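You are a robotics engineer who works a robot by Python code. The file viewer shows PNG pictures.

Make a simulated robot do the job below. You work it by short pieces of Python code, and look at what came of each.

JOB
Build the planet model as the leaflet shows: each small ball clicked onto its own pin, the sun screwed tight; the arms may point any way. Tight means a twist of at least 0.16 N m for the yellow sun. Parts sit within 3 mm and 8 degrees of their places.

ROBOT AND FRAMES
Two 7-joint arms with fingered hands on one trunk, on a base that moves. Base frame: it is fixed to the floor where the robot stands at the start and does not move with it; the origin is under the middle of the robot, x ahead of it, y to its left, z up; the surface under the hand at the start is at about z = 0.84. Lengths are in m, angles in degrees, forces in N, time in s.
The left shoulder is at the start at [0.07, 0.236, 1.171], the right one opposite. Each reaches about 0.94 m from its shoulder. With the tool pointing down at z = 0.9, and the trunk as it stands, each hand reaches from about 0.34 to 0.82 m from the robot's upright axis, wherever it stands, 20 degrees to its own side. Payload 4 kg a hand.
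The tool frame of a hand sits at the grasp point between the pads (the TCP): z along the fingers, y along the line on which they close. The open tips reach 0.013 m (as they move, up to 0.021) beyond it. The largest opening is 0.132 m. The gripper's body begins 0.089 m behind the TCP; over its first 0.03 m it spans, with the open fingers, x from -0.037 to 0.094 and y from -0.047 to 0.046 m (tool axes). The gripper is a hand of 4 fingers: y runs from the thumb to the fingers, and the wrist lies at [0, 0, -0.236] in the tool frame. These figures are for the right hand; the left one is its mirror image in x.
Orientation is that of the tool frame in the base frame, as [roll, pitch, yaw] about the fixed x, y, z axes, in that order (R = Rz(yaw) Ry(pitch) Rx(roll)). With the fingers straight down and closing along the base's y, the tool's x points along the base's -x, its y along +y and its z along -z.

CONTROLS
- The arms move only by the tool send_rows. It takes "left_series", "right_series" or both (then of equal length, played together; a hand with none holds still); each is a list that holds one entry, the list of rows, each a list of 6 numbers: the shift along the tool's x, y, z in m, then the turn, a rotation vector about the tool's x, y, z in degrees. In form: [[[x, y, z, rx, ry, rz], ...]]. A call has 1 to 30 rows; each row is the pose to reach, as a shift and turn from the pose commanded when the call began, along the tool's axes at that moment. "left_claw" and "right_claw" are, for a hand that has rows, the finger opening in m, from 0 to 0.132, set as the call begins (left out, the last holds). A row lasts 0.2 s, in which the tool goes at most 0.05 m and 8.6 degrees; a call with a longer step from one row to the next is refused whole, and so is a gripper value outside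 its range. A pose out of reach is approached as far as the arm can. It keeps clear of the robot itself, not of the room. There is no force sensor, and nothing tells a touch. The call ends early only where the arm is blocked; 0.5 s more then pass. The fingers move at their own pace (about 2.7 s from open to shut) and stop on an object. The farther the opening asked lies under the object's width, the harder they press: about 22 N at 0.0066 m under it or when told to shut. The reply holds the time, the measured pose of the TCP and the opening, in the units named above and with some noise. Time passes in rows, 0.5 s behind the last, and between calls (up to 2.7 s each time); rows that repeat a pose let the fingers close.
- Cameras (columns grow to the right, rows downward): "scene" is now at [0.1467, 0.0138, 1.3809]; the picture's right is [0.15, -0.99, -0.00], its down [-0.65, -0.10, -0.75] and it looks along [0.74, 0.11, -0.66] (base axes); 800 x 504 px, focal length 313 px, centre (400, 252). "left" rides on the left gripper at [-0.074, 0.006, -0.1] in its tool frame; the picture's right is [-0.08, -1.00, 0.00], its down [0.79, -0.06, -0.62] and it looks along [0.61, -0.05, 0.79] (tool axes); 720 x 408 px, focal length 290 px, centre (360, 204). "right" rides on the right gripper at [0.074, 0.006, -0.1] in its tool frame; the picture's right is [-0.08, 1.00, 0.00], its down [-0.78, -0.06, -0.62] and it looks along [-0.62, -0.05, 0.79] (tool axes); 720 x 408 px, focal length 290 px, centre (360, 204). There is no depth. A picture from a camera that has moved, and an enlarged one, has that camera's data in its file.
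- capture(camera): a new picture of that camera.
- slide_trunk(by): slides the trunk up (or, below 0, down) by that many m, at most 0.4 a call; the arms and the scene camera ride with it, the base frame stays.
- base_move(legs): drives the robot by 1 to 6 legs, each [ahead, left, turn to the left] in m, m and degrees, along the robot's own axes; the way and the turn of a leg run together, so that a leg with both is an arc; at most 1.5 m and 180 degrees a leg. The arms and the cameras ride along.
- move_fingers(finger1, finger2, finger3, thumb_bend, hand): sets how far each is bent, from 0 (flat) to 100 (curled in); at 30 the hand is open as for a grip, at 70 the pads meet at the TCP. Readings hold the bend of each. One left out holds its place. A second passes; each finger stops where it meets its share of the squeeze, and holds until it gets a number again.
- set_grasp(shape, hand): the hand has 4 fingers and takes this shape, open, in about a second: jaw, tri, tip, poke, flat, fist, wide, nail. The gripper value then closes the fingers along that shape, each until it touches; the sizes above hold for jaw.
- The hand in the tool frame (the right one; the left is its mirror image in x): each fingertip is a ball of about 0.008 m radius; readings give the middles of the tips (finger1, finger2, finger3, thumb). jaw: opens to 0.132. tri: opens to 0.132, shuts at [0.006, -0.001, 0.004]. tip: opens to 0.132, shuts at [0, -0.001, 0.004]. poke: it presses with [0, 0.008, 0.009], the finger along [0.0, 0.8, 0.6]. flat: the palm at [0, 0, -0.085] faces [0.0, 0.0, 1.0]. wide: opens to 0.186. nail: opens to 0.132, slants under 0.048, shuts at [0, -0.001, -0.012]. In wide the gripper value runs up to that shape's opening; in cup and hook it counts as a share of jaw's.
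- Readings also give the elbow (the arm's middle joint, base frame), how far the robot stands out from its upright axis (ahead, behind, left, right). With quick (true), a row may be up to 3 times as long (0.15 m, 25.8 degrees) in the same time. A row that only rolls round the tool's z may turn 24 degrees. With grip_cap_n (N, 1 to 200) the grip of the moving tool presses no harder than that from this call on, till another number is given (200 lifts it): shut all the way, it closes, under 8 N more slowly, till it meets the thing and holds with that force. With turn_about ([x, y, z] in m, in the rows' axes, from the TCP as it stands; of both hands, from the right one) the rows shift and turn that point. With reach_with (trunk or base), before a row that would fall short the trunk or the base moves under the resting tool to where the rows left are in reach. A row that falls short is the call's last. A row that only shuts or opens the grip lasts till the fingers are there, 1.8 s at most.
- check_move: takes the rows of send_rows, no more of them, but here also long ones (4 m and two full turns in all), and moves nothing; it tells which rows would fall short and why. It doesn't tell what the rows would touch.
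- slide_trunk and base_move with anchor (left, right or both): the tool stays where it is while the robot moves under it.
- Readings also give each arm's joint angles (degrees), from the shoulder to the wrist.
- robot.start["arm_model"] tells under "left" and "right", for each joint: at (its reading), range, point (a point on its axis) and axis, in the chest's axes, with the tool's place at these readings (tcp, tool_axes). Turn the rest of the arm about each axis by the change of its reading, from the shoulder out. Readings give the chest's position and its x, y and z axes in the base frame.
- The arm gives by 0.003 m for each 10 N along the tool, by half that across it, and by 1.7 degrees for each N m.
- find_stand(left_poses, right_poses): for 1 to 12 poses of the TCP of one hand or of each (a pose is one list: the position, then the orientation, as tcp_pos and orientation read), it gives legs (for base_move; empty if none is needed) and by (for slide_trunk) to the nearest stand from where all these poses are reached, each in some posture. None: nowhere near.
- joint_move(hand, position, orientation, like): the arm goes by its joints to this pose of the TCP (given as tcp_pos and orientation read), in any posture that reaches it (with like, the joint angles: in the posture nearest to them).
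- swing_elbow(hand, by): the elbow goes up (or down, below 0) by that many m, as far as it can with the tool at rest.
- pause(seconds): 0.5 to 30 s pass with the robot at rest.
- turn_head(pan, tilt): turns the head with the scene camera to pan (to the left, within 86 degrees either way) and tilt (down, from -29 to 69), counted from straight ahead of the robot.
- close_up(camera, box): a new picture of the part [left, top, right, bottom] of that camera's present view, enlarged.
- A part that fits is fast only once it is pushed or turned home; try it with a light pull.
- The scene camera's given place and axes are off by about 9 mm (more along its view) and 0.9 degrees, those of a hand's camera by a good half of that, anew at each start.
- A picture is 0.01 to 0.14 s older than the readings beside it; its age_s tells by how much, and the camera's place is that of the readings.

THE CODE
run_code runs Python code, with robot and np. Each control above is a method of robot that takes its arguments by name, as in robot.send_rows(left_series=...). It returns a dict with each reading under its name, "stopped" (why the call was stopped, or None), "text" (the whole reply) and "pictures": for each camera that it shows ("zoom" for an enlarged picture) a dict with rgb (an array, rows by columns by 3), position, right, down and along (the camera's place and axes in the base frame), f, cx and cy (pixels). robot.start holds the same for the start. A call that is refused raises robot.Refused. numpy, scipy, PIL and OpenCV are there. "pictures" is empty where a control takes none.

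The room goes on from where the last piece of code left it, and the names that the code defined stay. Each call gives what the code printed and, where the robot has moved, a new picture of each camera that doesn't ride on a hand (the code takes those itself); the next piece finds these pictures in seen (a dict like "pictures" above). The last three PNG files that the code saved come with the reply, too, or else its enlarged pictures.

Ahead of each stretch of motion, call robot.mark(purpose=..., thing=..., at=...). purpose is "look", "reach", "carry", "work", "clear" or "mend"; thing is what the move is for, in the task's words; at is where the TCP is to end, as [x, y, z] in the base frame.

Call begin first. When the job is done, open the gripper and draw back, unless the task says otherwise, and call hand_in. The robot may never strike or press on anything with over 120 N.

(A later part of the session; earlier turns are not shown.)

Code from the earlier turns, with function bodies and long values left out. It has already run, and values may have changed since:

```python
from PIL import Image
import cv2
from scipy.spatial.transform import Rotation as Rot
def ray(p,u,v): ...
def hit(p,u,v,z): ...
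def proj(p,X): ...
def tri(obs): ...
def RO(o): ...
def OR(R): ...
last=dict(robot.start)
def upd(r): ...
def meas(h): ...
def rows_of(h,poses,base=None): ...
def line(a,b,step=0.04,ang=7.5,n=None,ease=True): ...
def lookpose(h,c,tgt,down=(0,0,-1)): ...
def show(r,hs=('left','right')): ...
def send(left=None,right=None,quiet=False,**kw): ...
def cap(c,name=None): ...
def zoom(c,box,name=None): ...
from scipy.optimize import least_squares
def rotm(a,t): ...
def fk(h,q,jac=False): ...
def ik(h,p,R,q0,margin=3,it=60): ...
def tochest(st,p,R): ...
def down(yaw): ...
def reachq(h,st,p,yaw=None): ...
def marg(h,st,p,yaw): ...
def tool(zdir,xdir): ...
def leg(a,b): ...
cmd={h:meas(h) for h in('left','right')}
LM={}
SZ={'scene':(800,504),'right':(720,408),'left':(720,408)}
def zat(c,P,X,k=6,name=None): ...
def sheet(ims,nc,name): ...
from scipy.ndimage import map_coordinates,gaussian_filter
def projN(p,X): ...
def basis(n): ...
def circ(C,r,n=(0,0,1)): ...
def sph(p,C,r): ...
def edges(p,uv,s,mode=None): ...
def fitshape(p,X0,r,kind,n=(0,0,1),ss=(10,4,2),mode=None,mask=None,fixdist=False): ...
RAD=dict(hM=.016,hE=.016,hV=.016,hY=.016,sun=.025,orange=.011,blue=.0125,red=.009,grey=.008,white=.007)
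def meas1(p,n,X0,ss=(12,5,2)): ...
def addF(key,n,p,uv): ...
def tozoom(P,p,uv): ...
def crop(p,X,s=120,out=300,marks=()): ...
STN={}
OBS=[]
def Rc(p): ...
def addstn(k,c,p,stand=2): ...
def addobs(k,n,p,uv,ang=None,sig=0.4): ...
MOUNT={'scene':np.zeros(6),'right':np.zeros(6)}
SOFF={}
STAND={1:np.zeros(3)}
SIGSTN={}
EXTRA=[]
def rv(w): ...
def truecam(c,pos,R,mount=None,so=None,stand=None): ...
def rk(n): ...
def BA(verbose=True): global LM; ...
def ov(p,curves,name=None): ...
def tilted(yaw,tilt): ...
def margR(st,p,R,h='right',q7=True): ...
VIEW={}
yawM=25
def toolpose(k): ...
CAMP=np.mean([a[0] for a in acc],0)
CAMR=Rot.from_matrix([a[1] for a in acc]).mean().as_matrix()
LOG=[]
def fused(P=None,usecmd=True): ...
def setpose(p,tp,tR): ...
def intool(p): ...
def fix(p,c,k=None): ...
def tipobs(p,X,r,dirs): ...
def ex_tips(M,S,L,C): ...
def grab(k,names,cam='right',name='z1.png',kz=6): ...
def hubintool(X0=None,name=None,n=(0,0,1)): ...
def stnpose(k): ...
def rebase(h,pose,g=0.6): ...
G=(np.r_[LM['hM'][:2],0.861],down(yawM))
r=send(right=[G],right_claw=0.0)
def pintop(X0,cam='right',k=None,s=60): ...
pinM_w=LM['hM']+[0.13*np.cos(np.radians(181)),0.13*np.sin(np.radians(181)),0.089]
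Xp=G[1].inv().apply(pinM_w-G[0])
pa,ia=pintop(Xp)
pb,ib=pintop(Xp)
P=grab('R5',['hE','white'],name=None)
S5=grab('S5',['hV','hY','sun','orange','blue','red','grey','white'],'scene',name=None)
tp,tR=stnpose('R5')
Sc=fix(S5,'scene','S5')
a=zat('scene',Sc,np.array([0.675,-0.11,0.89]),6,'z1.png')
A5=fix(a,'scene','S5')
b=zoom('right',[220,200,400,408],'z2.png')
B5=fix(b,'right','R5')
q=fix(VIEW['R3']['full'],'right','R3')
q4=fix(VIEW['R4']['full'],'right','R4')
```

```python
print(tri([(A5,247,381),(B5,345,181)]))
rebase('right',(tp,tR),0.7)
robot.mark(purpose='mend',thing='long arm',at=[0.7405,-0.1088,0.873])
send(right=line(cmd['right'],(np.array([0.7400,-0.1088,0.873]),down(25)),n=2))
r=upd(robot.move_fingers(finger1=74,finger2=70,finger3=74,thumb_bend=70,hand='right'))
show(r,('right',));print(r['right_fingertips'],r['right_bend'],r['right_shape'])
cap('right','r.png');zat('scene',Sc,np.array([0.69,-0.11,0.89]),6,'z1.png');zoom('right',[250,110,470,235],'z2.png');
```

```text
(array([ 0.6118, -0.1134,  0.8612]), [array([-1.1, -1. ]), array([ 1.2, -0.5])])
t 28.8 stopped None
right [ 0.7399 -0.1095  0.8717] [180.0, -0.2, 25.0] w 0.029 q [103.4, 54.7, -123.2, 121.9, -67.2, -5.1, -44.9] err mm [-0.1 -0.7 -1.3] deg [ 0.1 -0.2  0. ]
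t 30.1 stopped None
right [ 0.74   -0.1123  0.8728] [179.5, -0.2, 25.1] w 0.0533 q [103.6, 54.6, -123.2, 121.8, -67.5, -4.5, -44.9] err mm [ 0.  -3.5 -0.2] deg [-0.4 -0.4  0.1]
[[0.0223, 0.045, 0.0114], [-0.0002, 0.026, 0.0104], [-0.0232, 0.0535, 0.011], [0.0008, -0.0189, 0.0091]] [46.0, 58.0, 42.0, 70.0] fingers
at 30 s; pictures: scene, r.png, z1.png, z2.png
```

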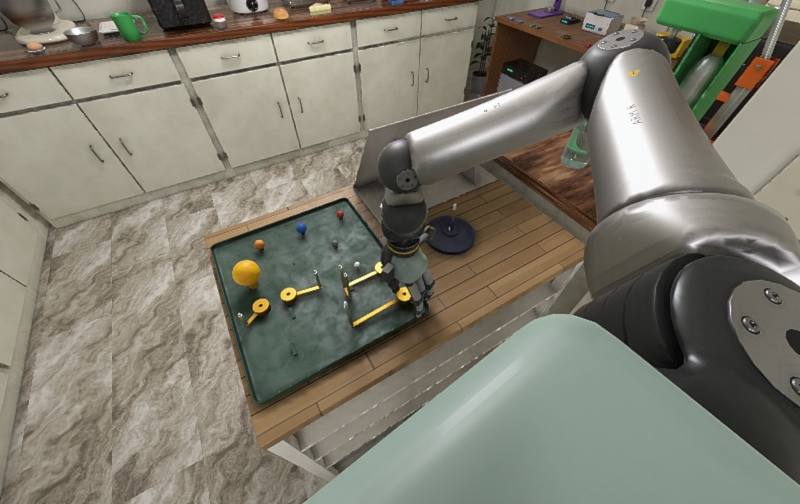

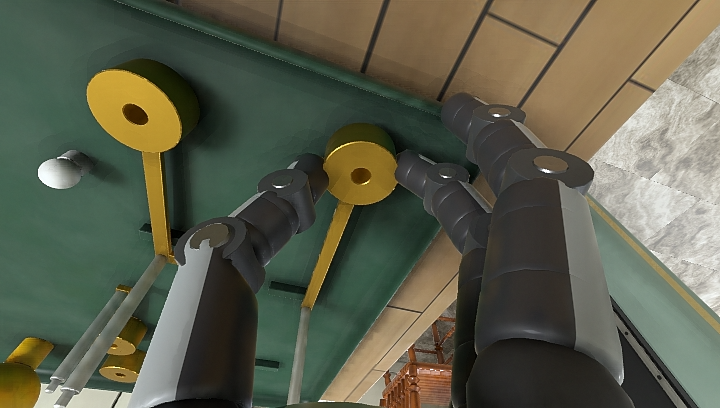

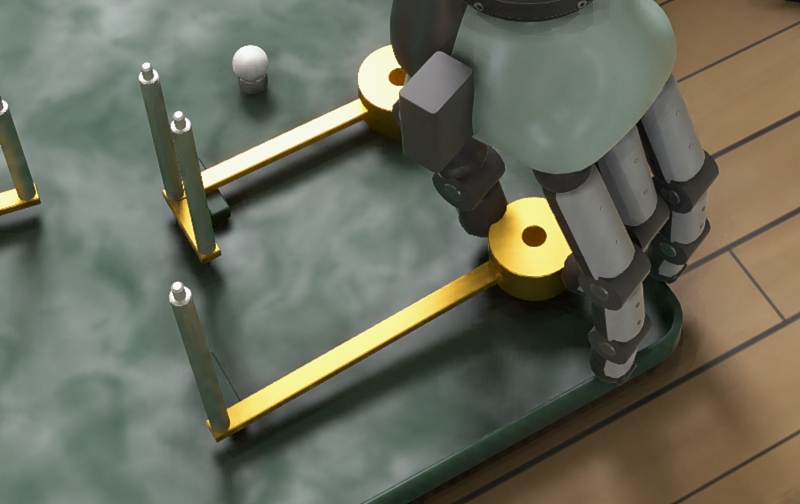

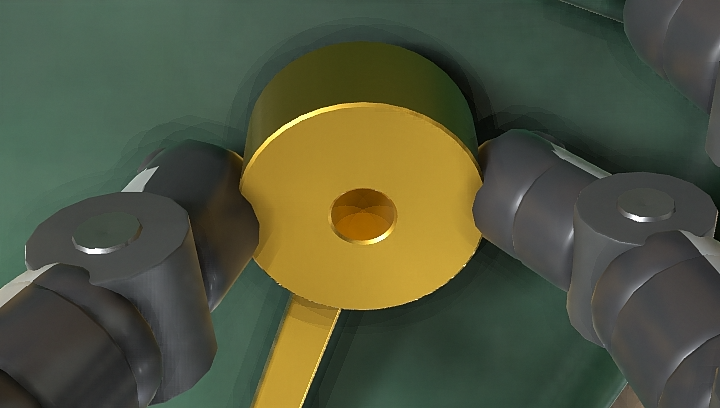

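```python
print(r['text'])
S6=cap('scene');Sc6=fix(S6,'scene');ims=[]
for n in ['hV','hY','sun','orange','blue','red','grey','white','post']:
    p=fix(zat('scene',Sc6,LM[n],6),'scene')
    if n=='post':o=fitshape(p,LM[n],RAD['post'],'c',ss=(10,4,2))
    elif n[0]=='h':o=fitshape(p,LM[n],RAD['hub'],'c',ss=(25,10,4,2),mode=(-.7,-.7,0))
    else:o=fitshape(p,LM[n],RAD[n],'s',ss=(25,10,4,2))
    print(n,np.round((hit(p,*o['uv'],LM[n][2])-LM[n])*1e3,1),o['n']);ims.append(crop(p,o['uv'],70 if n!='sun' else 120,240,[o['pts']]))
sheet(ims,5,'z1.png')
C,p,o=hubintool(np.array([0,0.003,0.008]),name='z2.png');tp,tR=meas('right');print(tp+tR.apply(C))
```

```text
t: 30.1
left_tcp_pos: [0.2356, -0.1069, 1.2837]
left_orientation: [-175.7, 14.5, -88.0]
left_gripper_width: 0.132
left_shape: jaw
left_bend: [30.0, 30.0, 30.0, 30.0]
left_fingertips: [[-0.0237, 0.0738, 0.005], [-0.0004, 0.0738, 0.0052], [0.0229, 0.0741, 0.005], [0.0, -0.0762, 0.0043]]
left_joint angles: [157.9, 41.8, -120.7, 110.3, -79.4, 40.8, -120.9]
left_elbow: [0.0403, -0.419, 1.5181]
right_tcp_pos: [0.74, -0.1123, 0.8728]
right_orientation: [179.5, -0.2, 25.1]
right_gripper_width: 0.0533
right_shape: fingers
right_bend: [46.0, 58.0, 42.0, 70.0]
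right_fingertips: [[0.0223, 0.045, 0.0114], [-0.0002, 0.026, 0.0104], [-0.0232, 0.0535, 0.011], [0.0008, -0.0189, 0.0091]]
right_joint angles: [103.6, 54.6, -123.2, 121.8, -67.5, -4.5, -44.9]
right_elbow: [0.9798, -0.2181, 1.303]
trunk travel left (down, up): [-0.745, 0.195]
robot x, y, heading: [0.5081, -0.5615, 96.0]
stands out: [0.547, 0.288, 0.526, 0.583]
chest position: [0.5053, -0.556, 1.2654]
chest axes: [[-0.1067, 0.9943, -0.0023], [-0.9943, -0.1067, 0.0005], [0.0003, 0.0023, 1.0]]
head pan, tilt: [-36.0, 50.0]
hV [-3.8  4.5  0. ] 120
hY [-3.8  4.1  0. ] 118
sun [-4.3  4.   0. ] 119
orange [-4.9  4.3  0. ] 118
blue [-4.9  5.   0. ] 116
red [-5.   5.7  0. ] 106
grey [-4.3  5.3  0. ] 101
white [-4.   5.5  0. ] 87
post [ 0.3 -0.4  0. ] 116
hub top in tool (mm) [-1.19  4.07  7.51] 61 hole px off [-0.8  0.7] 111
[ 0.7407 -0.1165  0.8653]
at 30 s; pictures: z1.png, z2.png
```

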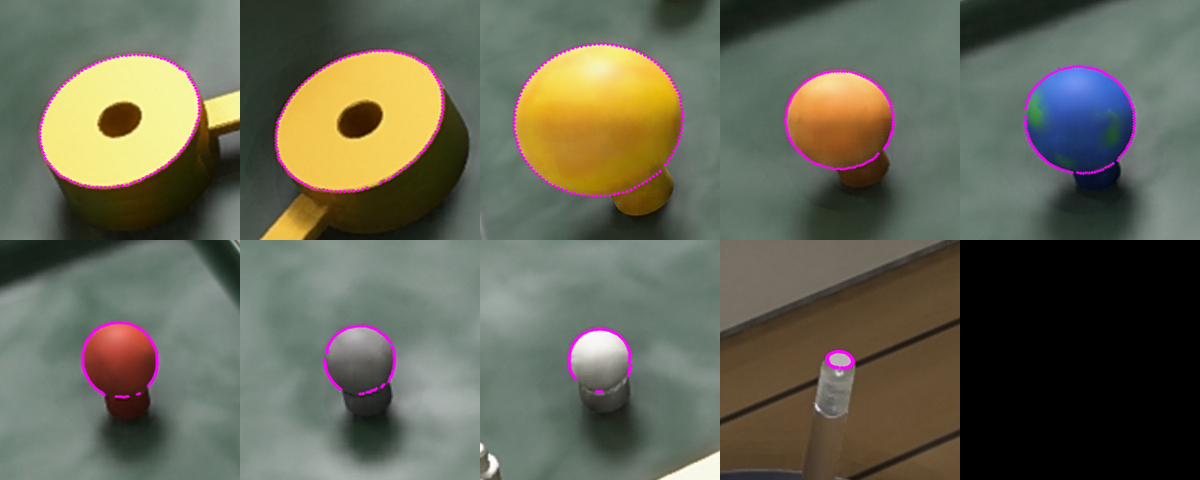

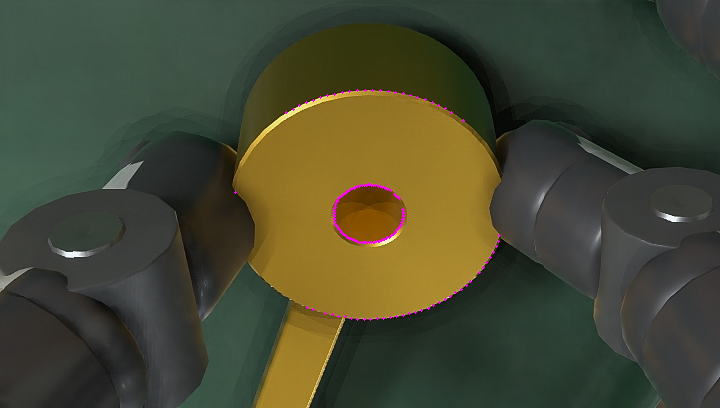

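```python
a=zat('scene',Sc6,np.array([0.62,-0.115,0.855]),6);b=zoom('right',[245,260,365,328])
Image.fromarray(np.hstack([crop(fix(a,'scene'),np.array([0.62,-0.115,0.855]),90,408),b['rgb']])).save('z1.png')
```

```text
at 30 s; pictures: z1.png
```

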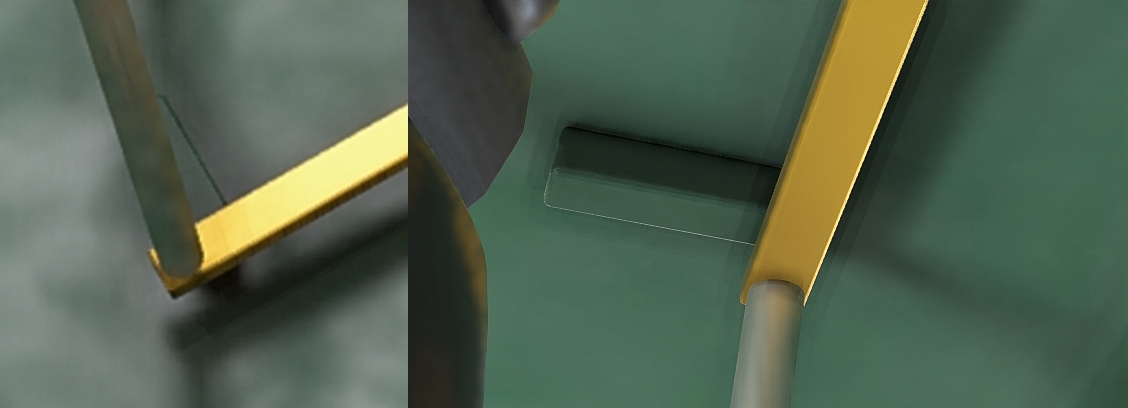

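```python
r=upd(robot.set_grasp(shape='tri',hand='right'))
show(r,('right',));print(r['right_fingertips'],r['right_bend'],r['right_shape'])
C,p,o=hubintool(np.array([0,0.003,0.009]),name='z2.png');tp,tR=meas('right');print(tp+tR.apply(C))
cap('right','r.png');zat('scene',Sc,np.array([0.69,-0.11,0.89]),6,'z1.png');
```

```text
t 31.0 stopped None
right [ 0.7385 -0.1076  0.8744] [-179.8, -0.3, 25.1] w 0.1305 q [103.5, 54.8, -123.1, 121.9, -67.1, -5.1, -45.0] err mm [-1.5  1.2  1.4] deg [ 0.3 -0.2  0.1]
[[0.0241, 0.072, 0.006], [-0.0003, 0.0639, 0.0083], [-0.0235, 0.1011, -0.0108], [-0.0002, -0.0709, 0.0058]] [31.0, 36.0, 3.0, 32.0] tri
Traceback (most recent call last):
  File "code35", line 4, in <module>
    C,p,o=hubintool(np.array([0,0.003,0.009]),name='z2.png');tp,tR=meas('right');print(tp+tR.apply(C))
          ~~~~~~~~~^^^^^^^^^^^^^^^^^^^^^^^^^^^^^^^^^^^^^^^^^
  File "code28", line 27, in hubintool
    h=fitshape(p,o['C'],0.0045,'c',n=n,ss=(8,4,2))
                 ~^^^^^
TypeError: 'NoneType' object is not subscriptable
at 31 s; pictures: scene, 187_zoom.png
```

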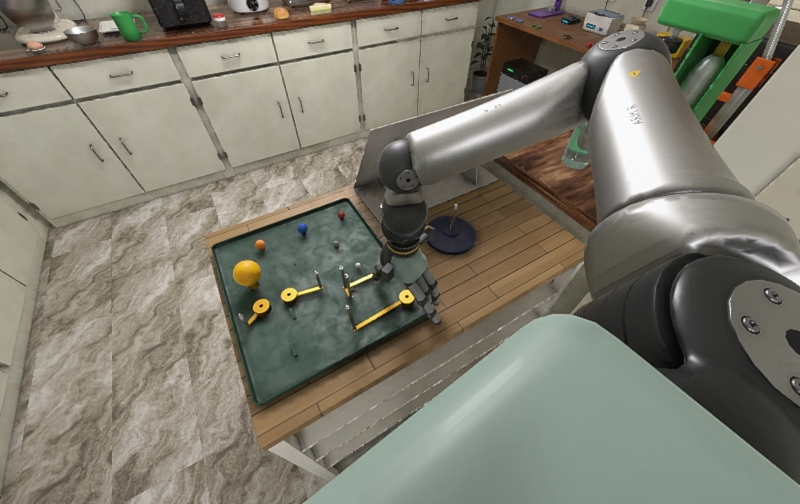

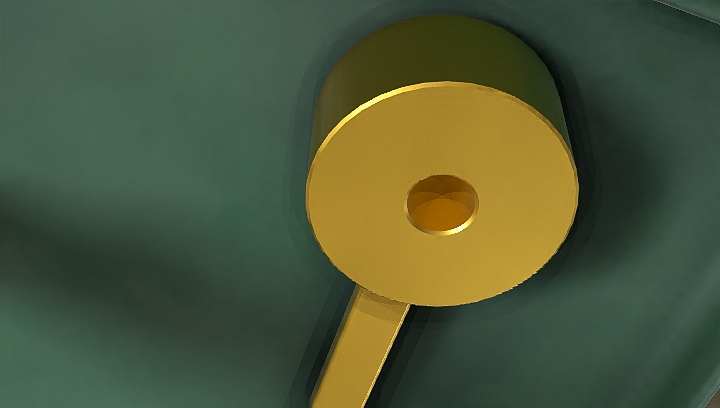

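```python
tray=['hM','hE','hV','hY','sun','orange','blue','red','grey','white']
OBS[:]=[(o[0],o[1]+'_0' if o[1] in tray else o[1],*o[2:]) for o in OBS]
for n in tray: LM[n+'_0']=LM[n].copy()
dl=dict(hV=(-3.8,4.5),hY=(-3.8,4.1),sun=(-4.3,4),orange=(-4.9,4.3),blue=(-4.9,5),red=(-5,5.7),grey=(-4.3,5.3),white=(-4,5.5),hE=(-3.8,5.8),hM=(0,0))
for n in tray: LM[n]=LM[n]+np.r_[np.array(dl[n])*1e-3*0.9,0]
import inspect
def BA(verbose=True,only=None):
    cams=list(MOUNT);st=list(STN);lm=sorted({o[1] for o in OBS});rs=sorted({rk(o[1]) for o in OBS if o[3]});sd=list(STAND)
    x0=np.concatenate([MOUNT[c] for c in cams]+[SOFF.get(s,np.zeros(6)) for s in st]+[LM[n] for n in lm]+[[RAD[r] for r in rs]]+[STAND[s] for s in sd])
    L0_={n:LM[n].copy() for n in lm}
    def un(x):
        i=0;M={};S={};L={};Rr={};D={}
        for c in cams:M[c]=x[i:i+6];i+=6
        for s in st:S[s]=x[i:i+6];i+=6
        for n in lm:L[n]=x[i:i+3];i+=3
        for r in rs:Rr[r]=x[i];i+=1
        for s in sd:D[s]=x[i:i+3];i+=3
        return M,S,L,Rr,D
    def res(x,det=False):
        M,S,L,Rr,D=un(x);C={s:truecam(*STN[s][:3],M,S[s],D.get(STN[s][3])) for s in st};r=[];dd=[]
        for s,n,xy,ang,sg in OBS:
            d=C[s][1].T@(L[n]-C[s][0]);e=(d[:2]/d[2]-xy)/np.hypot(sg,6e-5/d[2]);r+=list(e);ea=0
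            if ang: ea=(Rr[rk(n)]/np.sqrt(d@d)-ang)/np.hypot(sg,1.5e-4/d[2]);r.append(ea)
            if det:dd.append((s,n,np.round(e,1),round(float(ea),1)))
        if det:return dd
        for c in cams:r+=list(M[c]/([.006,.006,.008,.01,.01,.01] if c=='scene' else [.0035,.0035,.0045,.006,.006,.006]))
        for s in st:r+=list(S[s]/SIGSTN.get(s,[5e-4]*3+[.0015]*3))
        for s in sd:r+=list(D[s]/[.003,.003,.004])
        r+=[(L[n][2]-L['hM_0'][2])/2e-4 for n in('hE_0','hV_0','hY_0')]
        r+=[(L[n][2]-L[n+'_0'][2])/(1e-3 if n=='hM' else 1e-4) for n in tray if n in L]
        for n in lm:r+=list((L[n]-L0_[n])/0.05)
        for f in EXTRA:r+=list(f(M,S,L,C))
        return np.array(r)
    o=least_squares(res,x0,loss='soft_l1',f_scale=2,x_scale=1e-3,max_nfev=12)
    M,S,L,Rr,D=un(o.x);MOUNT.update(M);SOFF.update(S);LM.update(L);RAD.update(Rr);STAND.update(D)
    sdv=un(np.sqrt(np.diag(np.linalg.inv(o.jac.T@o.jac))))
    print('cost',round(o.cost,1),'outliers',[d for d in res(o.x,True) if np.abs(np.r_[d[2],d[3]]).max()>2.5])
    if verbose:
        for c in cams:print(c,np.round(M[c][:3]*1e3,1),np.round(np.degrees(M[c][3:]),2),'+-',np.round(sdv[0][c][:3]*1e3,1),np.round(np.degrees(sdv[0][c][3:]),2))
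        for n in lm:
            if not n.endswith('_0') and (only is None or n in only):print(n,L[n],'+-',np.round(sdv[2][n]*1e3,1))
    return o
P=cap('right');Pc=fix(setpose(P,*fused(P,False)),'right')
LM['hM']=hit(Pc,*proj(P,hit(seen['zoom'],442,204,0.863)),0.863) if 'zoom' in seen else None
print(seen.keys())
LM['hM']=hit(Pc,374,183,0.863);print(LM['hM'])
Image.fromarray(P['rgb']).save('r.png');zat('scene',Sc,np.array([0.69,-0.11,0.89]),6,'z1.png');
```

```text
dict_keys(['scene'])
[ 0.7361 -0.1201  0.863 ]
at 31 s; pictures: r.png, z1.png
```

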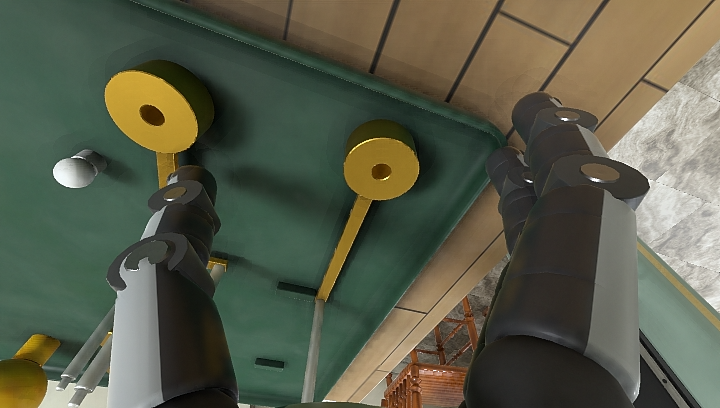

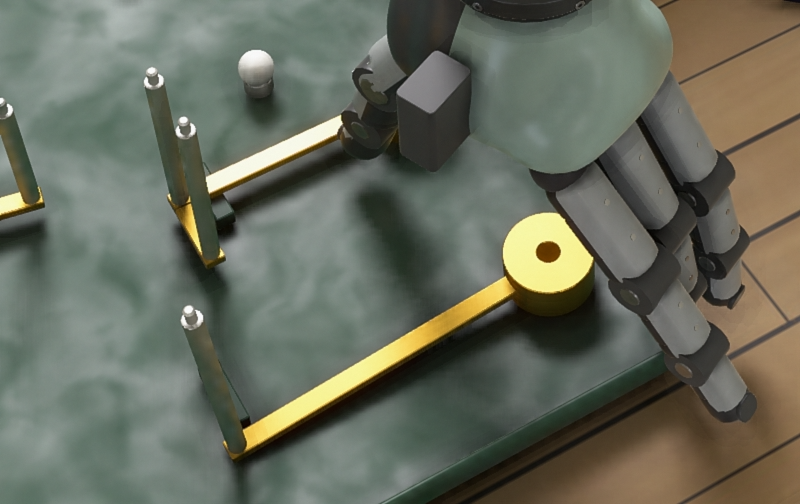

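```python
ARM=dict(M=dict(L=.130,h=.089),E=dict(L=.097,h=.071,moon=(.028,.076)),V=dict(L=.070,h=.053),Y=dict(L=.045,h=.035))
BW,BT,BB=.004,-.0075,-.0105
def cpts(c,r,n=48):
    t=np.linspace(0,2*np.pi,n,endpoint=False);return np.array(c)+r*np.c_[np.cos(t),np.sin(t),0*t],np.c_[-np.sin(t),np.cos(t),0*t]
def lpts(a,b,n):
    a,b=np.array(a,float),np.array(b,float);return a+np.linspace(0,1,n)[:,None]*(b-a),np.tile((b-a)/np.linalg.norm(b-a),(n,1))
def cyl(c,r,z0,z1,cam,n):
    d=cam[:2]-c[:2];D=np.linalg.norm(d);a=np.arctan2(d[1],d[0]);b=np.arccos(min(1,r/D));out=[]
    for s in(1,-1):
        q=np.array(c[:2])+r*np.array([np.cos(a+s*b),np.sin(a+s*b)]);out.append(lpts([*q,z0],[*q,z1],n))
    return out
def nearside(PT,c,cam,th=0.15):
    P,T=PT;v=(P-c)[:,:2];d=(cam-c)[:2];k=v@d/np.linalg.norm(v,axis=1)/np.linalg.norm(d)>th;return P[k],T[k]
def armmodel(k):
    A=ARM[k]
    def m(cam):
        E=[cpts([0,0,-.0002],.0168,72),cpts([0,0,-.0002],.0045,24),nearside(cpts([0,0,-.0177],.0169,48),np.array([0,0,-.0177]),cam)]+cyl(np.zeros(3),.017,-.016,-.002,cam,5)
        n=int((A['L']-.025)/.003)
        for s in(1,-1):
            z=BB if s*cam[1]>BW else BT;E.append(lpts([.02,s*BW,z],[A['L']-.006,s*BW,z],n))
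        for y,h in[(0,A['h'])]+([A['moon']] if 'moon' in A else []):
            c=np.array([A['L'],y,0]);E+=cyl(c,.0035,BT+.004,h-.008,cam,int(h/.003))
            E.append(nearside(cpts(c+[0,0,h-.005],.0035,24),c,cam,-0.6));E.append(nearside(cpts(c+[0,0,h-.0006],.002,16),c,2*c-cam,0))
        return np.vstack([e[0] for e in E]),np.vstack([e[1] for e in E])
    return m
def edgeline(p,uv,nr,s,near=0.0):
    if '_f' not in p: p['_f']=gaussian_filter(p['rgb'].astype(np.float32),(0.8,0.8,0))
    o=np.arange(-s-1,s+1.01,0.5);P=uv[:,None]+nr[:,None]*o[None,:,None]
    I=np.stack([map_coordinates(p['_f'][...,c],[P[...,1]-0.5,P[...,0]-0.5],order=1,mode='nearest') for c in range(3)],-1)
    g=np.linalg.norm(I[:,4:]-I[:,:-4],axis=-1);oo=o[2:-2];pk=np.zeros_like(g,bool);pk[:,1:-1]=(g[:,1:-1]>=g[:,2:])&(g[:,1:-1]>=g[:,:-2])
    sc=np.where(pk,np.minimum(g,40)*np.exp(-(oo/s)**2*0.7),0);i=np.clip(sc.argmax(1),1,len(oo)-2);k=np.arange(len(uv));a,b,c=g[k,i-1],g[k,i],g[k,i+1]
    d=oo[i]+0.5*np.clip(0.5*(a-c)/np.minimum(a-2*b+c,-1e-6),-1,1);H,W=p['rgb'].shape[:2]
    ok=(uv[:,0]>3)&(uv[:,0]<W-3)&(uv[:,1]>3)&(uv[:,1]<H-3)&(b>7)&(sc.max(1)>0)
    return d,ok
def fitmodel(model,pics,pos,R,ss=(3,2,1.2,0.7,0.5,0.4),prior=None,name=None,free=6,ncol=2):
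    """ss: search widths in mm"""
    pos=np.array(pos,float);R=R.as_matrix() if isinstance(R,Rot) else R;p00,R00=pos.copy(),R.copy()
    pr=np.array(prior if prior is not None else [.01]*3+[.1]*3)
    for s in ss:
        Js=[];ys=[];sg=[];dr=[]
        for p in pics:
            X,T=model(R.T@(p['position']-pos));X=X@R.T;T=T@R.T;dep=(X+pos-p['position'])@p['along'];k=dep>0.02;X,T,dep=X[k],T[k],dep[k]
            uv=projN(p,X+pos);t=projN(p,X+pos+T*1e-4)-uv;nr=np.c_[t[:,1],-t[:,0]];nr/=np.linalg.norm(nr,axis=1)[:,None]+1e-12
            pxm=p['f']/np.median(dep)*1e-3;d,ok=edgeline(p,uv,nr,max(2.0,s*pxm))
            J=np.stack([np.sum((projN(p,X+pos+1e-5*(e[:3]+np.cross(e[3:],X)))-uv)*nr,1)/1e-5 for e in np.eye(6)],1)
            Js.append(J[ok]);ys.append(d[ok]);sg.append(np.full(ok.sum(),max(0.6,0.1*pxm,s*pxm*0.2)));dr.append((uv,nr,d,ok))
        J=np.vstack(Js);y=np.concatenate(ys);sg=np.concatenate(sg);x=np.zeros(6);e0=np.r_[p00-pos,Rot.from_matrix(R00@R.T).as_rotvec()]
        for it in range(15):
            rr=(J@x-y)/sg;w=1/(1+(rr/(4 if it<3 else 1.5))**2)**2/sg**2
            Hh=J.T@(J*w[:,None])+np.diag(1/pr**2);x=np.linalg.solve(Hh,J.T@(w*y)+e0/pr**2)
        pos=pos+x[:3];R=rv(x[3:])@R
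    rr=np.abs((J@x-y)/sg)<1.5
    if name:
        ims=[];i=0
        for p,(uv,nr,d,ok) in zip(pics,dr):
            im=p['rgb'].copy();g=np.zeros(len(uv),bool);g[ok]=rr[i:i+ok.sum()];i+=ok.sum()
            X,T=model(R.T@(p['position']-pos));X=X@R.T+pos;X=X[(X-p['position'])@p['along']>0.02];U=projN(p,X)
            for j,a in enumerate(U):
                if np.abs(a).max()<5e3:cv2.circle(im,(int((a[0]-.5)*16),int((a[1]-.5)*16)),18,(255,0,255) if len(U)==len(g) and g[j] else (0,255,255),-1,cv2.LINE_AA,4)
            ims.append(cv2.copyMakeBorder(im,0,504-im.shape[0],0,800-im.shape[1],cv2.BORDER_CONSTANT))
        sheet(ims,min(ncol,len(ims)),name)
    sd=np.sqrt(np.diag(np.linalg.inv(Hh)))
    print('fit',pos,'rpy',np.round(OR(Rot.from_matrix(R)),2),'inl',rr.sum(),'/',len(rr),'sd mm',np.round(sd[:3]*1e3,2),'deg',np.round(np.degrees(sd[3:]),2))
    return pos,Rot.from_matrix(R)
def zbox(c,Pc,pts,k=None,pad=1.15):
    U=projN(Pc,np.array(pts));W,H=SZ[c];U=np.clip(U,0,[W,H]);lo,hi=U.min(0),U.max(0);z=min(6,W/((hi-lo)[0]*pad+4),H/((hi-lo)[1]*pad+4));z=max(1,z)
    w,h=W/z,H/z;x0=np.clip((lo[0]+hi[0]-w)/2,0,W-w);y0=np.clip((lo[1]+hi[1]-h)/2,0,H-h);return fix(zoom(c,[x0,y0,x0+w,y0+h]),c,k)
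def armpics(k,pos,R,kr,ks):
    A=ARM[k];hub=[pos+R.apply(v) for v in[(.02,0,0),(-.02,0,0),(0,.02,0),(0,-.02,0),(-.02,0,-.02),(.02,0,-.02),(0,.02,-.02),(0,-.02,-.02)]]
    end=[pos+R.apply(v) for v in[(A['L'],0,A['h']+.008),(A['L'],0,-.015)]+([(A['L'],.03,.085)] if k=='E' else [])]
    Rr=fix(VIEW[kr]['full'],'right',kr);Ss=fix(VIEW[ks]['full'],'scene',ks)
    return [zbox('right',Rr,hub,kr),zbox('right',Rr,end+[pos+R.apply((.03,0,-.01))],kr),zbox('scene',Ss,hub+end,ks)]
LM['hM']=hit(Pc,381,171,0.863)
grab('R7',['hE','white'],name=None);grab('S7',['hV','hY','sun','orange','blue','red','grey','white','post'],'scene',name='z2.png')
o=BA()
pos,R=LM['hM'],RO([0,3.3,180.5]);pics=armpics('M',pos,R,'R7','S7')
pM,RM=fitmodel(armmodel('M'),pics,pos,R,ss=(4,3,2,1.2,0.7,0.5,0.4),name='z1.png')
```

```text
cost 23.5 outliers []
scene [4.  8.  6.8] [ 0.5   0.01 -0.47] +- [1.1 1.  1.1] [0.08 0.11 0.12]
right [3.  3.6 0.1] [-0.42 -0.05 -0.2 ] +- [0.3 0.3 0.6] [0.06 0.11 0.12]
blue [0.6101 0.1929 0.8654] +- [1.  1.1 0.8]
grey [0.6672 0.1041 0.8597] +- [0.8 0.9 0.7]
hE [ 0.7351 -0.0245  0.8631] +- [0.5 0.5 0.7]
hV [0.5198 0.0121 0.8631] +- [0.8 1.  0.7]
hY [0.4596 0.0128 0.8631] +- [0.9 1.1 0.7]
orange [0.5    0.1904 0.8639] +- [1.1 1.3 0.8]
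post [0.9499 0.0005 0.9498] +- [0.7 0.7 0.8]
red [0.7202 0.1955 0.8615] +- [1.  1.  0.8]
sun [0.4572 0.0893 0.8923] +- [1.  1.2 0.7]
white [0.6878 0.0151 0.8581] +- [0.6 0.6 0.7]
fit [ 0.744  -0.1202  0.8642] rpy [  -0.1     3.53 -176.94] inl 447 / 518 sd mm [0.02 0.01 0.03] deg [0.04 0.03 0.02]
at 31 s; pictures: z2.png, z1.png
```

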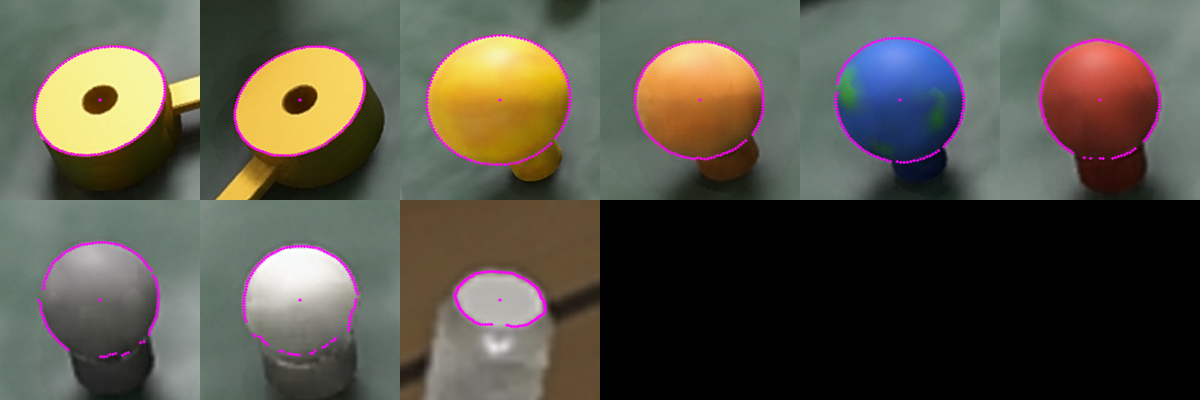

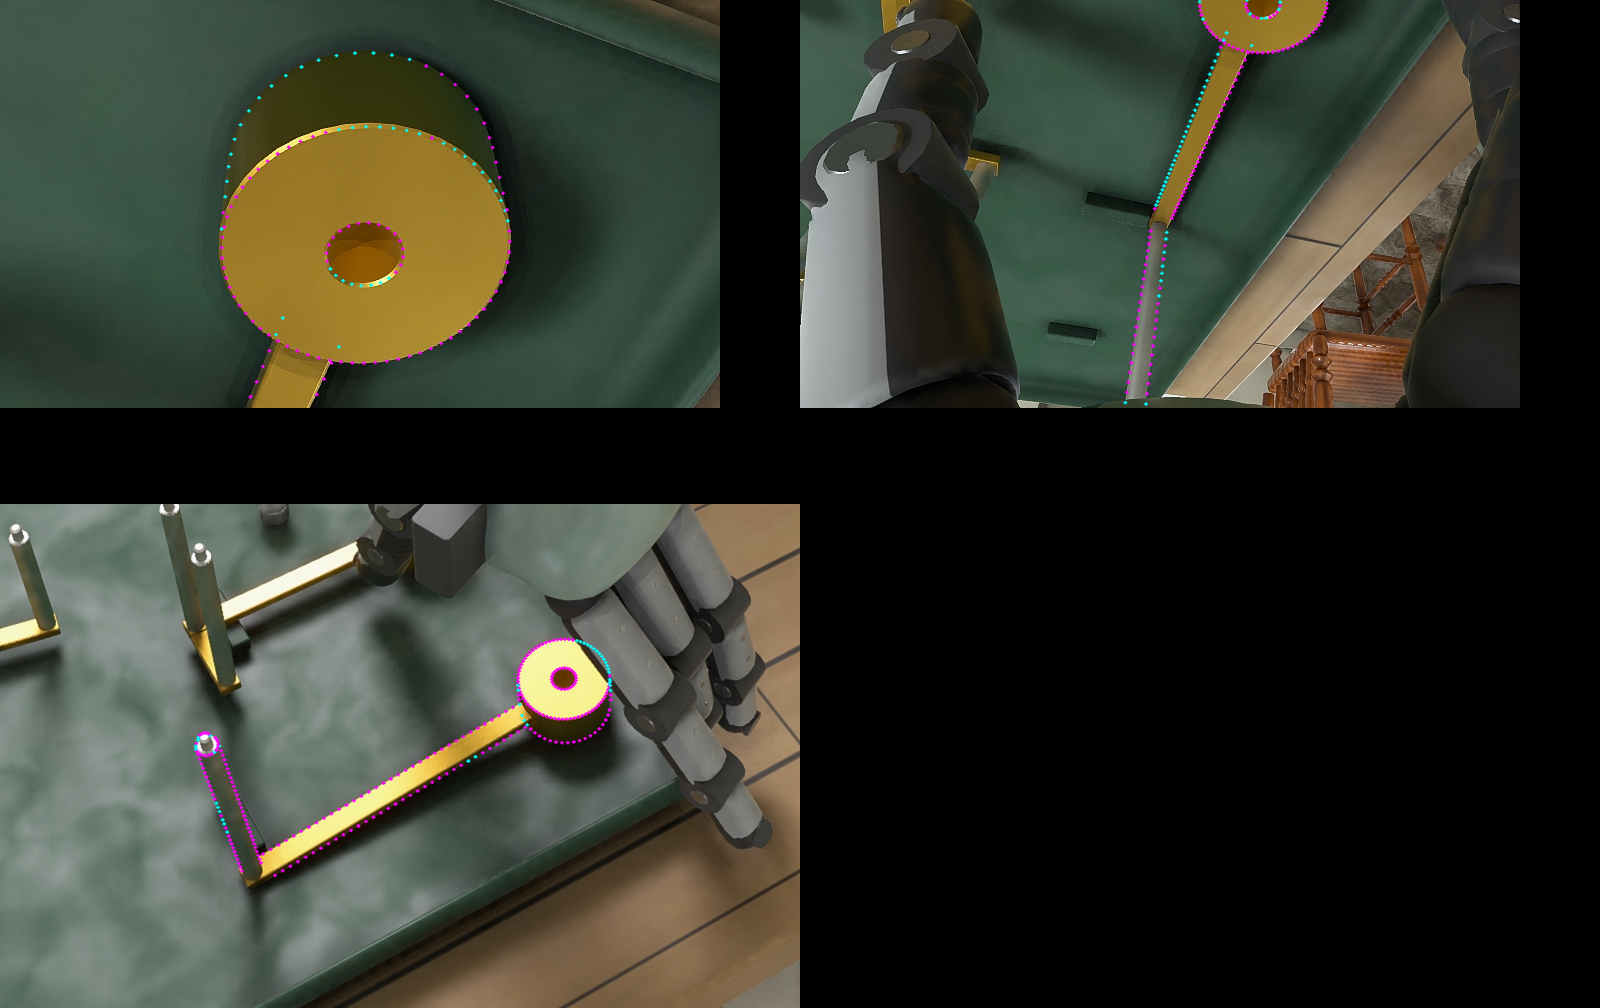

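```python
BW=.0035
q=fix(VIEW['R7']['full'],'right','R7')
print('rim inner top',[hit(q,u,v,0.855) for u,v in[(300,42),(400,92),(480,131),(440,245),(380,320)]])
rebase('right',stnpose('R7'),0.8)
def grasp_pose(p,R,beta,x=0.0065,z=-0.0035):
    Rt=R*down(-beta);return p-Rt.apply([x,0,z]),Rt
G=grasp_pose(pM,RM,193);print(G[0],OR(G[1]))
for t in([.023,.033,.005],[0,.033,.005],[0,-.035,.004],[-.023,.1,-.01]):print(G[0]+G[1].apply(t))
up=(G[0]+[0,0,0.016],G[1])
path=line(cmd['right'],up,n=8)+line(up,G,n=3)
print(robot.check_move(right_series=[rows_of('right',path)])['text'])
```

```text
rim inner top [array([ 0.7799, -0.0725,  0.855 ]), array([ 0.7768, -0.1147,  0.855 ]), array([ 0.7741, -0.1551,  0.855 ]), array([ 0.7046, -0.1757,  0.855 ]), array([ 0.615 , -0.1752,  0.855 ])]
[ 0.7378 -0.119   0.8603] [-179.1108   -3.4199   -9.9588]
[ 0.7551 -0.1555  0.8562]
[ 0.7324 -0.1515  0.8548]
[ 0.7441 -0.0845  0.8568]
[ 0.6974 -0.2136  0.8674]
every row is in reach
right fingertips at the last pose, as now bent (base frame): [[0.749, -0.197, 0.854], [0.726, -0.191, 0.852], [0.697, -0.218, 0.868], [0.751, -0.049, 0.856]]
at 31 s; pictures: scene
```

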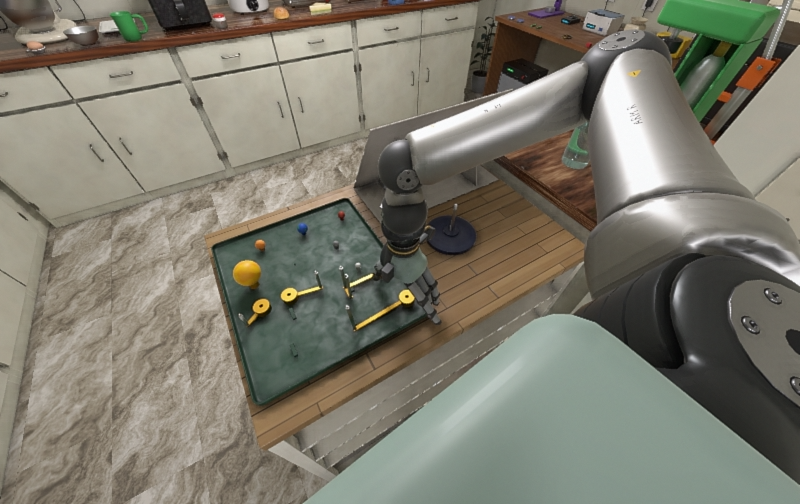

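```python
up=(G[0]+[0,0,0.019],G[1])
path=line(cmd['right'],up,n=8)+line(up,G,n=3)
robot.mark(purpose='mend',thing='long arm',at=list(map(float,G[0])))
r=send(right=path,right_claw=0.048)
print(r['right_fingertips'],r['right_bend'])
C,p,o=hubintool(np.array([0.0065,0,-0.0035]),name='z2.png');cap('right','r.png');
```

```text
t 33.7 stopped None
right [ 0.7382 -0.1205  0.8608] [-179.1, -3.1, -9.8] w 0.0484 q [100.3, 52.3, -121.8, 122.7, -69.6, -8.5, -6.5] err mm [ 0.4 -1.5  0.5] deg [0.1 0.3 0.2]
[[0.0232, 0.032, 0.0056], [-0.0005, 0.0317, 0.0045], [-0.0234, 0.0957, -0.0069], [0.0006, -0.0338, 0.0039]] [55.0, 56.0, 6.0, 55.0]
hub top in tool (mm) [ 5.99 -0.85 -4.31] 113 hole px off [ 0.  -0.3] 114
at 34 s; pictures: scene, z2.png, r.png
```

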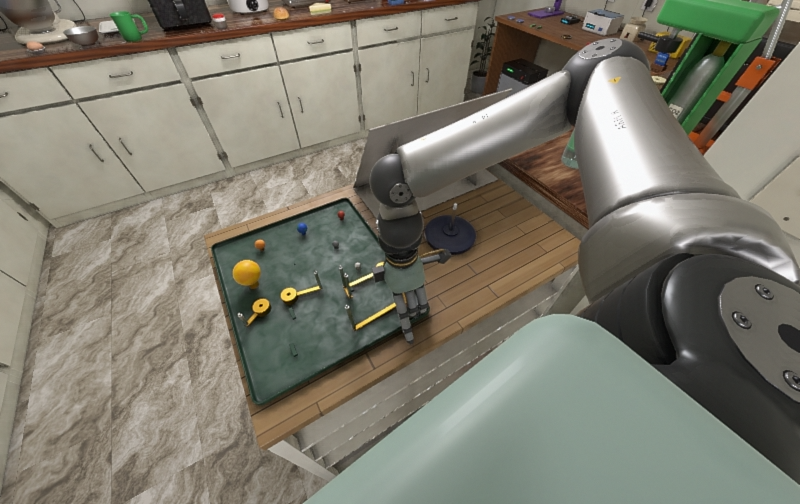

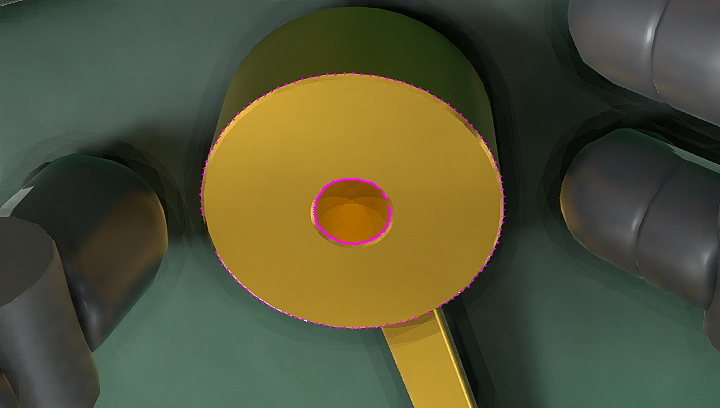

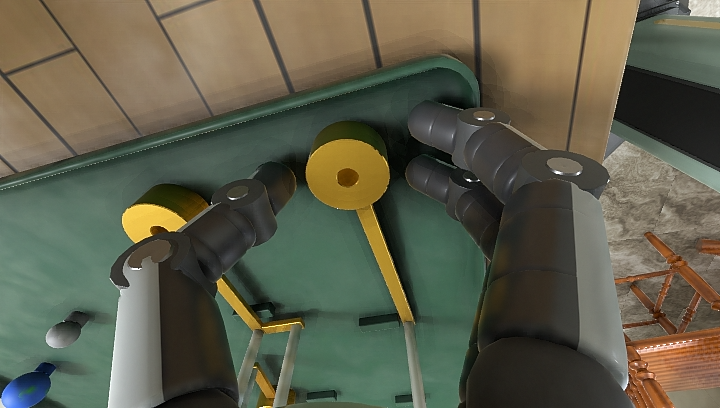

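```python
r=send(right=[G],right_claw=0.0)
print(r['right_fingertips'],r['right_bend'])
def toolpics(k,pos,R):
    A=ARM[k];P=intool(cap('right'));out=[]
    hub=[pos+R.apply(v) for v in[(.02,0,0),(-.02,0,0),(0,.02,0),(0,-.02,0),(-.02,0,-.02),(.02,0,-.02),(0,.02,-.02),(0,-.02,-.02)]]
    end=[pos+R.apply(v) for v in[(A['L'],0,A['h']*.6),(A['L'],0,-.015),(.03,0,-.01)]+([(A['L'],.03,.04)] if k=='E' else [])]
    for pts in(hub,end):
        U=np.clip(projN(P,np.array(pts)),0,[720,408]);lo,hi=U.min(0),U.max(0);z=max(1,min(6,720/((hi-lo)[0]*1.2+8),408/((hi-lo)[1]*1.2+8)));w,h=720/z,408/z
        x0=np.clip((lo[0]+hi[0]-w)/2,0,720-w);y0=np.clip((lo[1]+hi[1]-h)/2,0,408-h);out.append(intool(zoom('right',[x0,y0,x0+w,y0+h])))
    return out
def inhand(k,pos,R,name=None,ss=(3,2,1.2,0.7,0.5,0.4)):
    p,Rr=fitmodel(armmodel(k),toolpics(k,pos,R),pos,R,ss=ss,name=name)
    ax=Rr.apply([0,0,-1]);print(' in hand: top mm',np.round(p*1e3,2),'axis tilt deg (toward +x,+y)',np.round(np.degrees(ax[:2]),2),'bar',np.round(np.degrees(np.arctan2(*Rr.apply([1,0,0])[1::-1])),1));return p,Rr
h0=inhand('M',np.array([0.0055,0,-0.0035]),G[1].inv()*RM)
robot.mark(purpose='carry',thing='long arm',at=[0.95,0.0,0.876])
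send(right=line(G,(G[0]+[0,0,0.035],down(-10)),n=4))
h1=inhand('M',*h0,name='z1.png');cap('right','r.png');
```

```text
t 35.4 stopped None
right [ 0.7377 -0.1205  0.8606] [-179.1, -3.1, -9.8] w 0.0255 q [100.2, 52.3, -121.8, 122.7, -69.6, -8.4, -6.5] err mm [-0.1 -1.5  0.3] deg [0.1 0.3 0.2]
[[0.0231, 0.0139, 0.005], [-0.0001, 0.0224, 0.0049], [-0.0229, 0.0987, -0.0086], [0.0005, -0.0234, 0.0024]] [67.0, 62.0, 5.0, 61.0]
fit [ 0.0054 -0.0001 -0.0045] rpy [178.98   0.62 167.07] inl 208 / 287 sd mm [0.04 0.02 0.07] deg [0.09 0.09 0.03]
 in hand: top mm [ 5.42 -0.06 -4.5 ] axis tilt deg (toward +x,+y) [-0.84 -0.86] bar 167.1
t 36.7 stopped None
right [ 0.738  -0.12    0.8936] [-179.9, -0.1, -9.9] w 0.0215 q [105.1, 56.5, -120.6, 125.5, -70.7, -3.7, -7.8] err mm [ 0.2 -1.  -1.7] deg [ 0.1 -0.1  0.1]
fit [ 0.0038  0.0031 -0.0003] rpy [178.17  -1.36 168.17] inl 69 / 93 sd mm [0.11 0.04 0.17] deg [0.17 0.21 0.05]
 in hand: top mm [ 3.85  3.14 -0.35] axis tilt deg (toward +x,+y) [ 0.96 -2.07] bar 168.2
at 37 s; pictures: scene, z1.png, r.png
```

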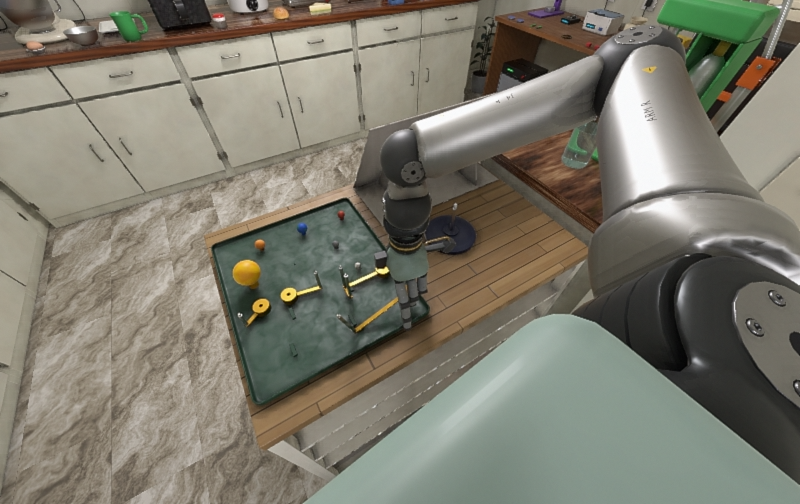

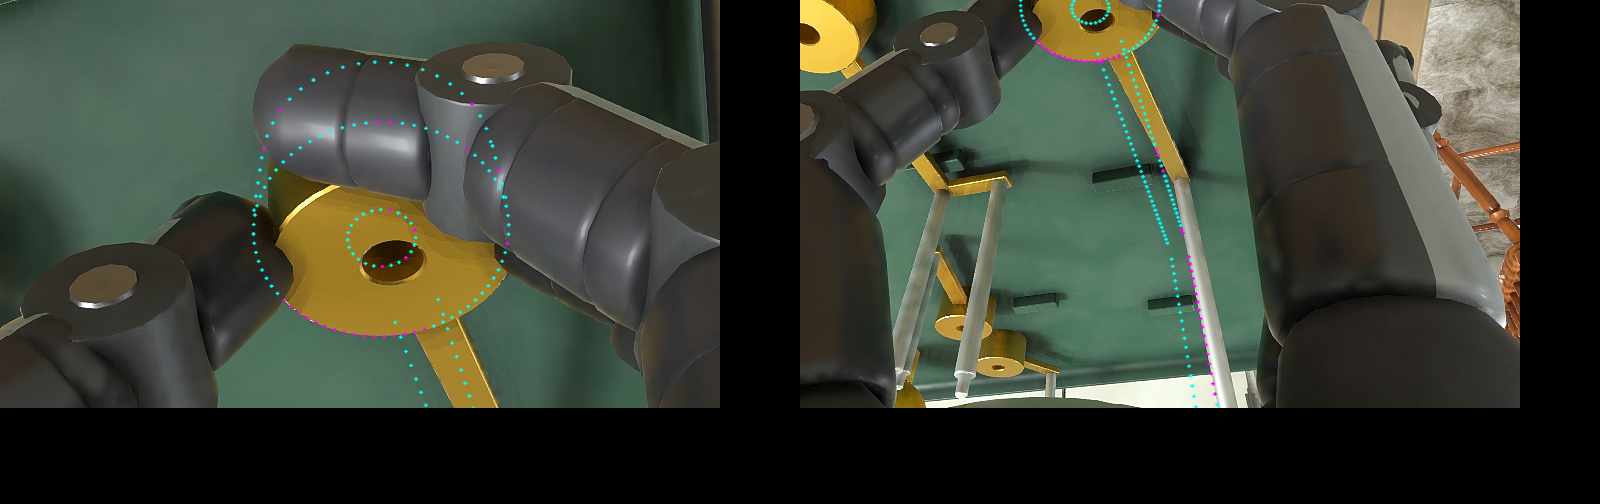

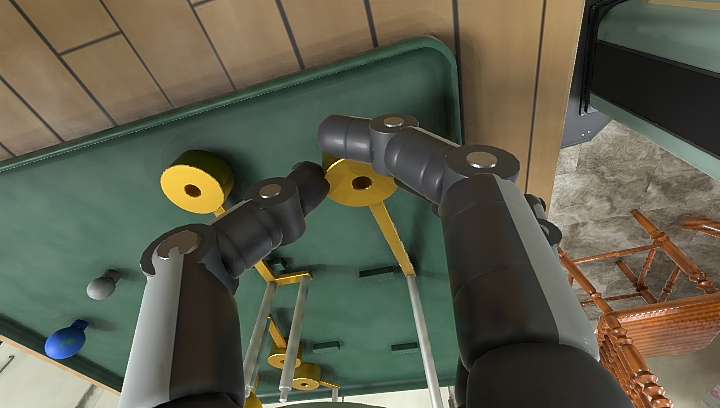

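```python
print(last['right_fingertips'],last['right_bend'])
Rg=Rot.from_euler('y',15,degrees=True)*h0[1]
for sgn in(1,-1):
    Rg=Rot.from_euler('y',sgn*15,degrees=True)*h0[1];print(sgn,Rg.apply([1,0,0]))
Rg=Rot.from_euler('y',15,degrees=True)*Rot.from_euler('z',-3,degrees=True)*h0[1]
h1=inhand('M',np.array([0.0,0.003,0.0]),Rg,name='z1.png',ss=(5,4,3,2,1.2,0.7,0.5,0.4))
zat('scene',Sc,np.array([0.68,-0.125,0.89]),6,'z2.png');
```

```text
[[0.0227, -0.0036, -0.0022], [0.0003, 0.0256, 0.0059], [-0.0229, 0.0792, 0.0027], [0.0005, -0.0191, 0.0015]] [76.0, 59.0, 25.0, 63.0]
1 [-0.9442  0.2237  0.2417]
-1 [-0.9386  0.2237 -0.2628]
fit [-0.0022  0.004   0.0029] rpy [179.36 -14.27 165.51] inl 180 / 226 sd mm [0.09 0.02 0.13] deg [0.07 0.09 0.02]
 in hand: top mm [-2.16  4.    2.9 ] axis tilt deg (toward +x,+y) [13.51 -4.15] bar 165.5
at 37 s; pictures: z1.png, z2.png
```

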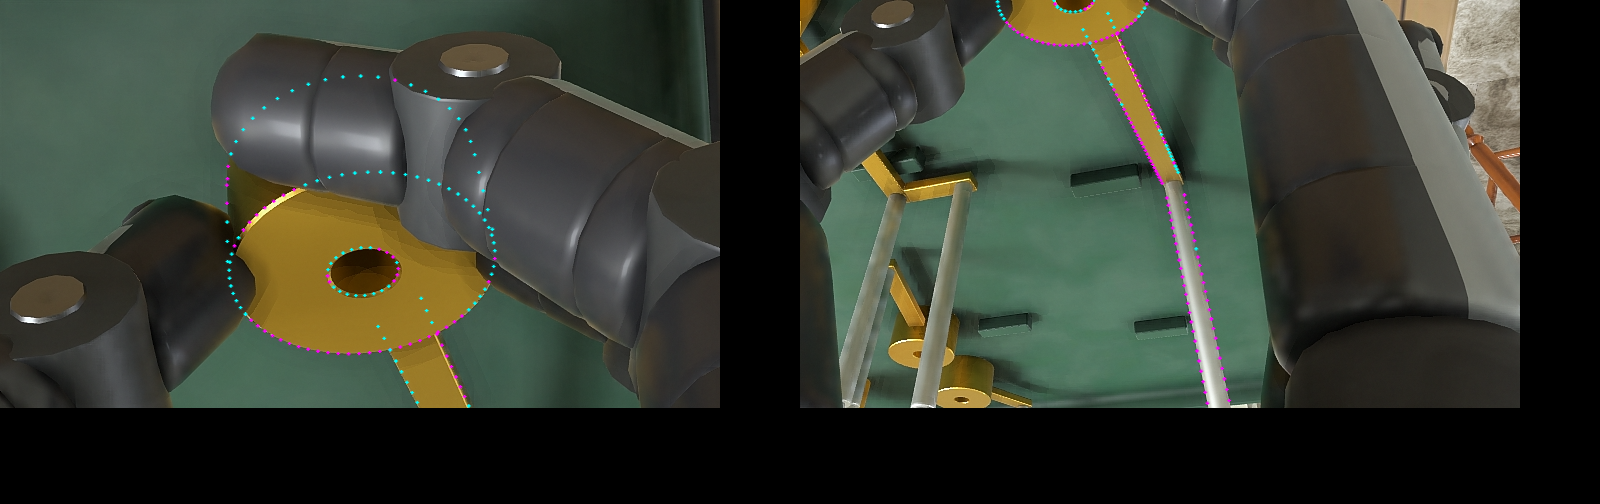

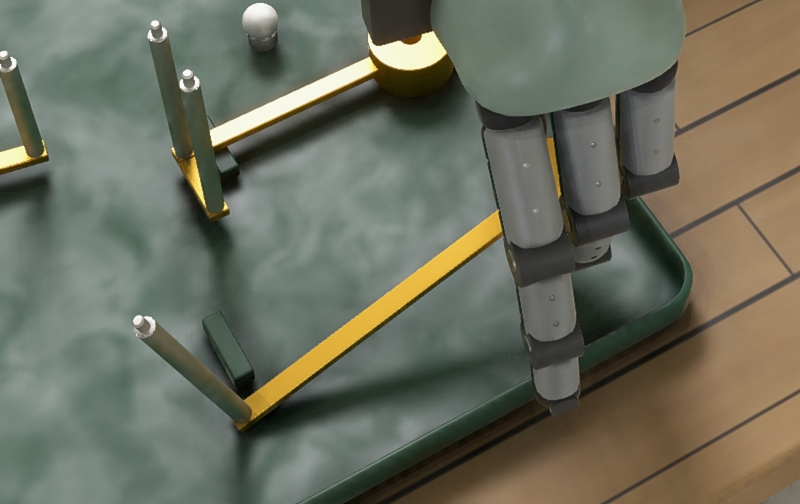

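```python
D=(np.array([0.720,-0.104,0.868]),down(-1))
robot.mark(purpose='mend',thing='long arm',at=list(map(float,D[0])))
r=send(right=line(cmd['right'],D,n=4));print(r['right_fingertips'],r['right_bend'])
h2=inhand('M',np.array([-0.001,0.004,0.004]),Rot.from_euler('y',-10.5,degrees=True)*h1[1],name='z1.png',ss=(5,4,3,2,1.2,0.7,0.5,0.4))
zat('scene',Sc,np.array([0.67,-0.125,0.89]),6,'z2.png');
import os;print(sorted(os.listdir('.'))[-12:])
```

```text
t 38.0 stopped None
right [ 0.7208 -0.1053  0.8665] [-179.7, 0.0, -1.1] w 0.021 q [101.0, 51.9, -121.1, 120.8, -67.2, -5.7, -16.8] err mm [ 0.8 -1.3 -1.5] deg [ 0.3 -0.  -0.1]
[[0.0227, -0.0029, -0.0014], [0.0003, 0.0256, 0.0059], [-0.0235, 0.0788, 0.0041], [0.0005, -0.0191, 0.0015]] [76.0, 59.0, 27.0, 63.0]
fit [-0.0048  0.0035  0.0068] rpy [176.3   -0.76 164.79] inl 182 / 226 sd mm [0.1  0.03 0.15] deg [0.09 0.15 0.03]
 in hand: top mm [-4.81  3.48  6.84] axis tilt deg (toward +x,+y) [-0.24 -3.77] bar 164.8
['.shown', 'l.png', 'leaf.png', 'leafL.png', 'leafR.png', 'now.json', 'pics', 'printed.txt', 'r.png', 'z1.png', 'z2.png', 'z3.png']
at 38 s; pictures: scene, z1.png, z2.png
```

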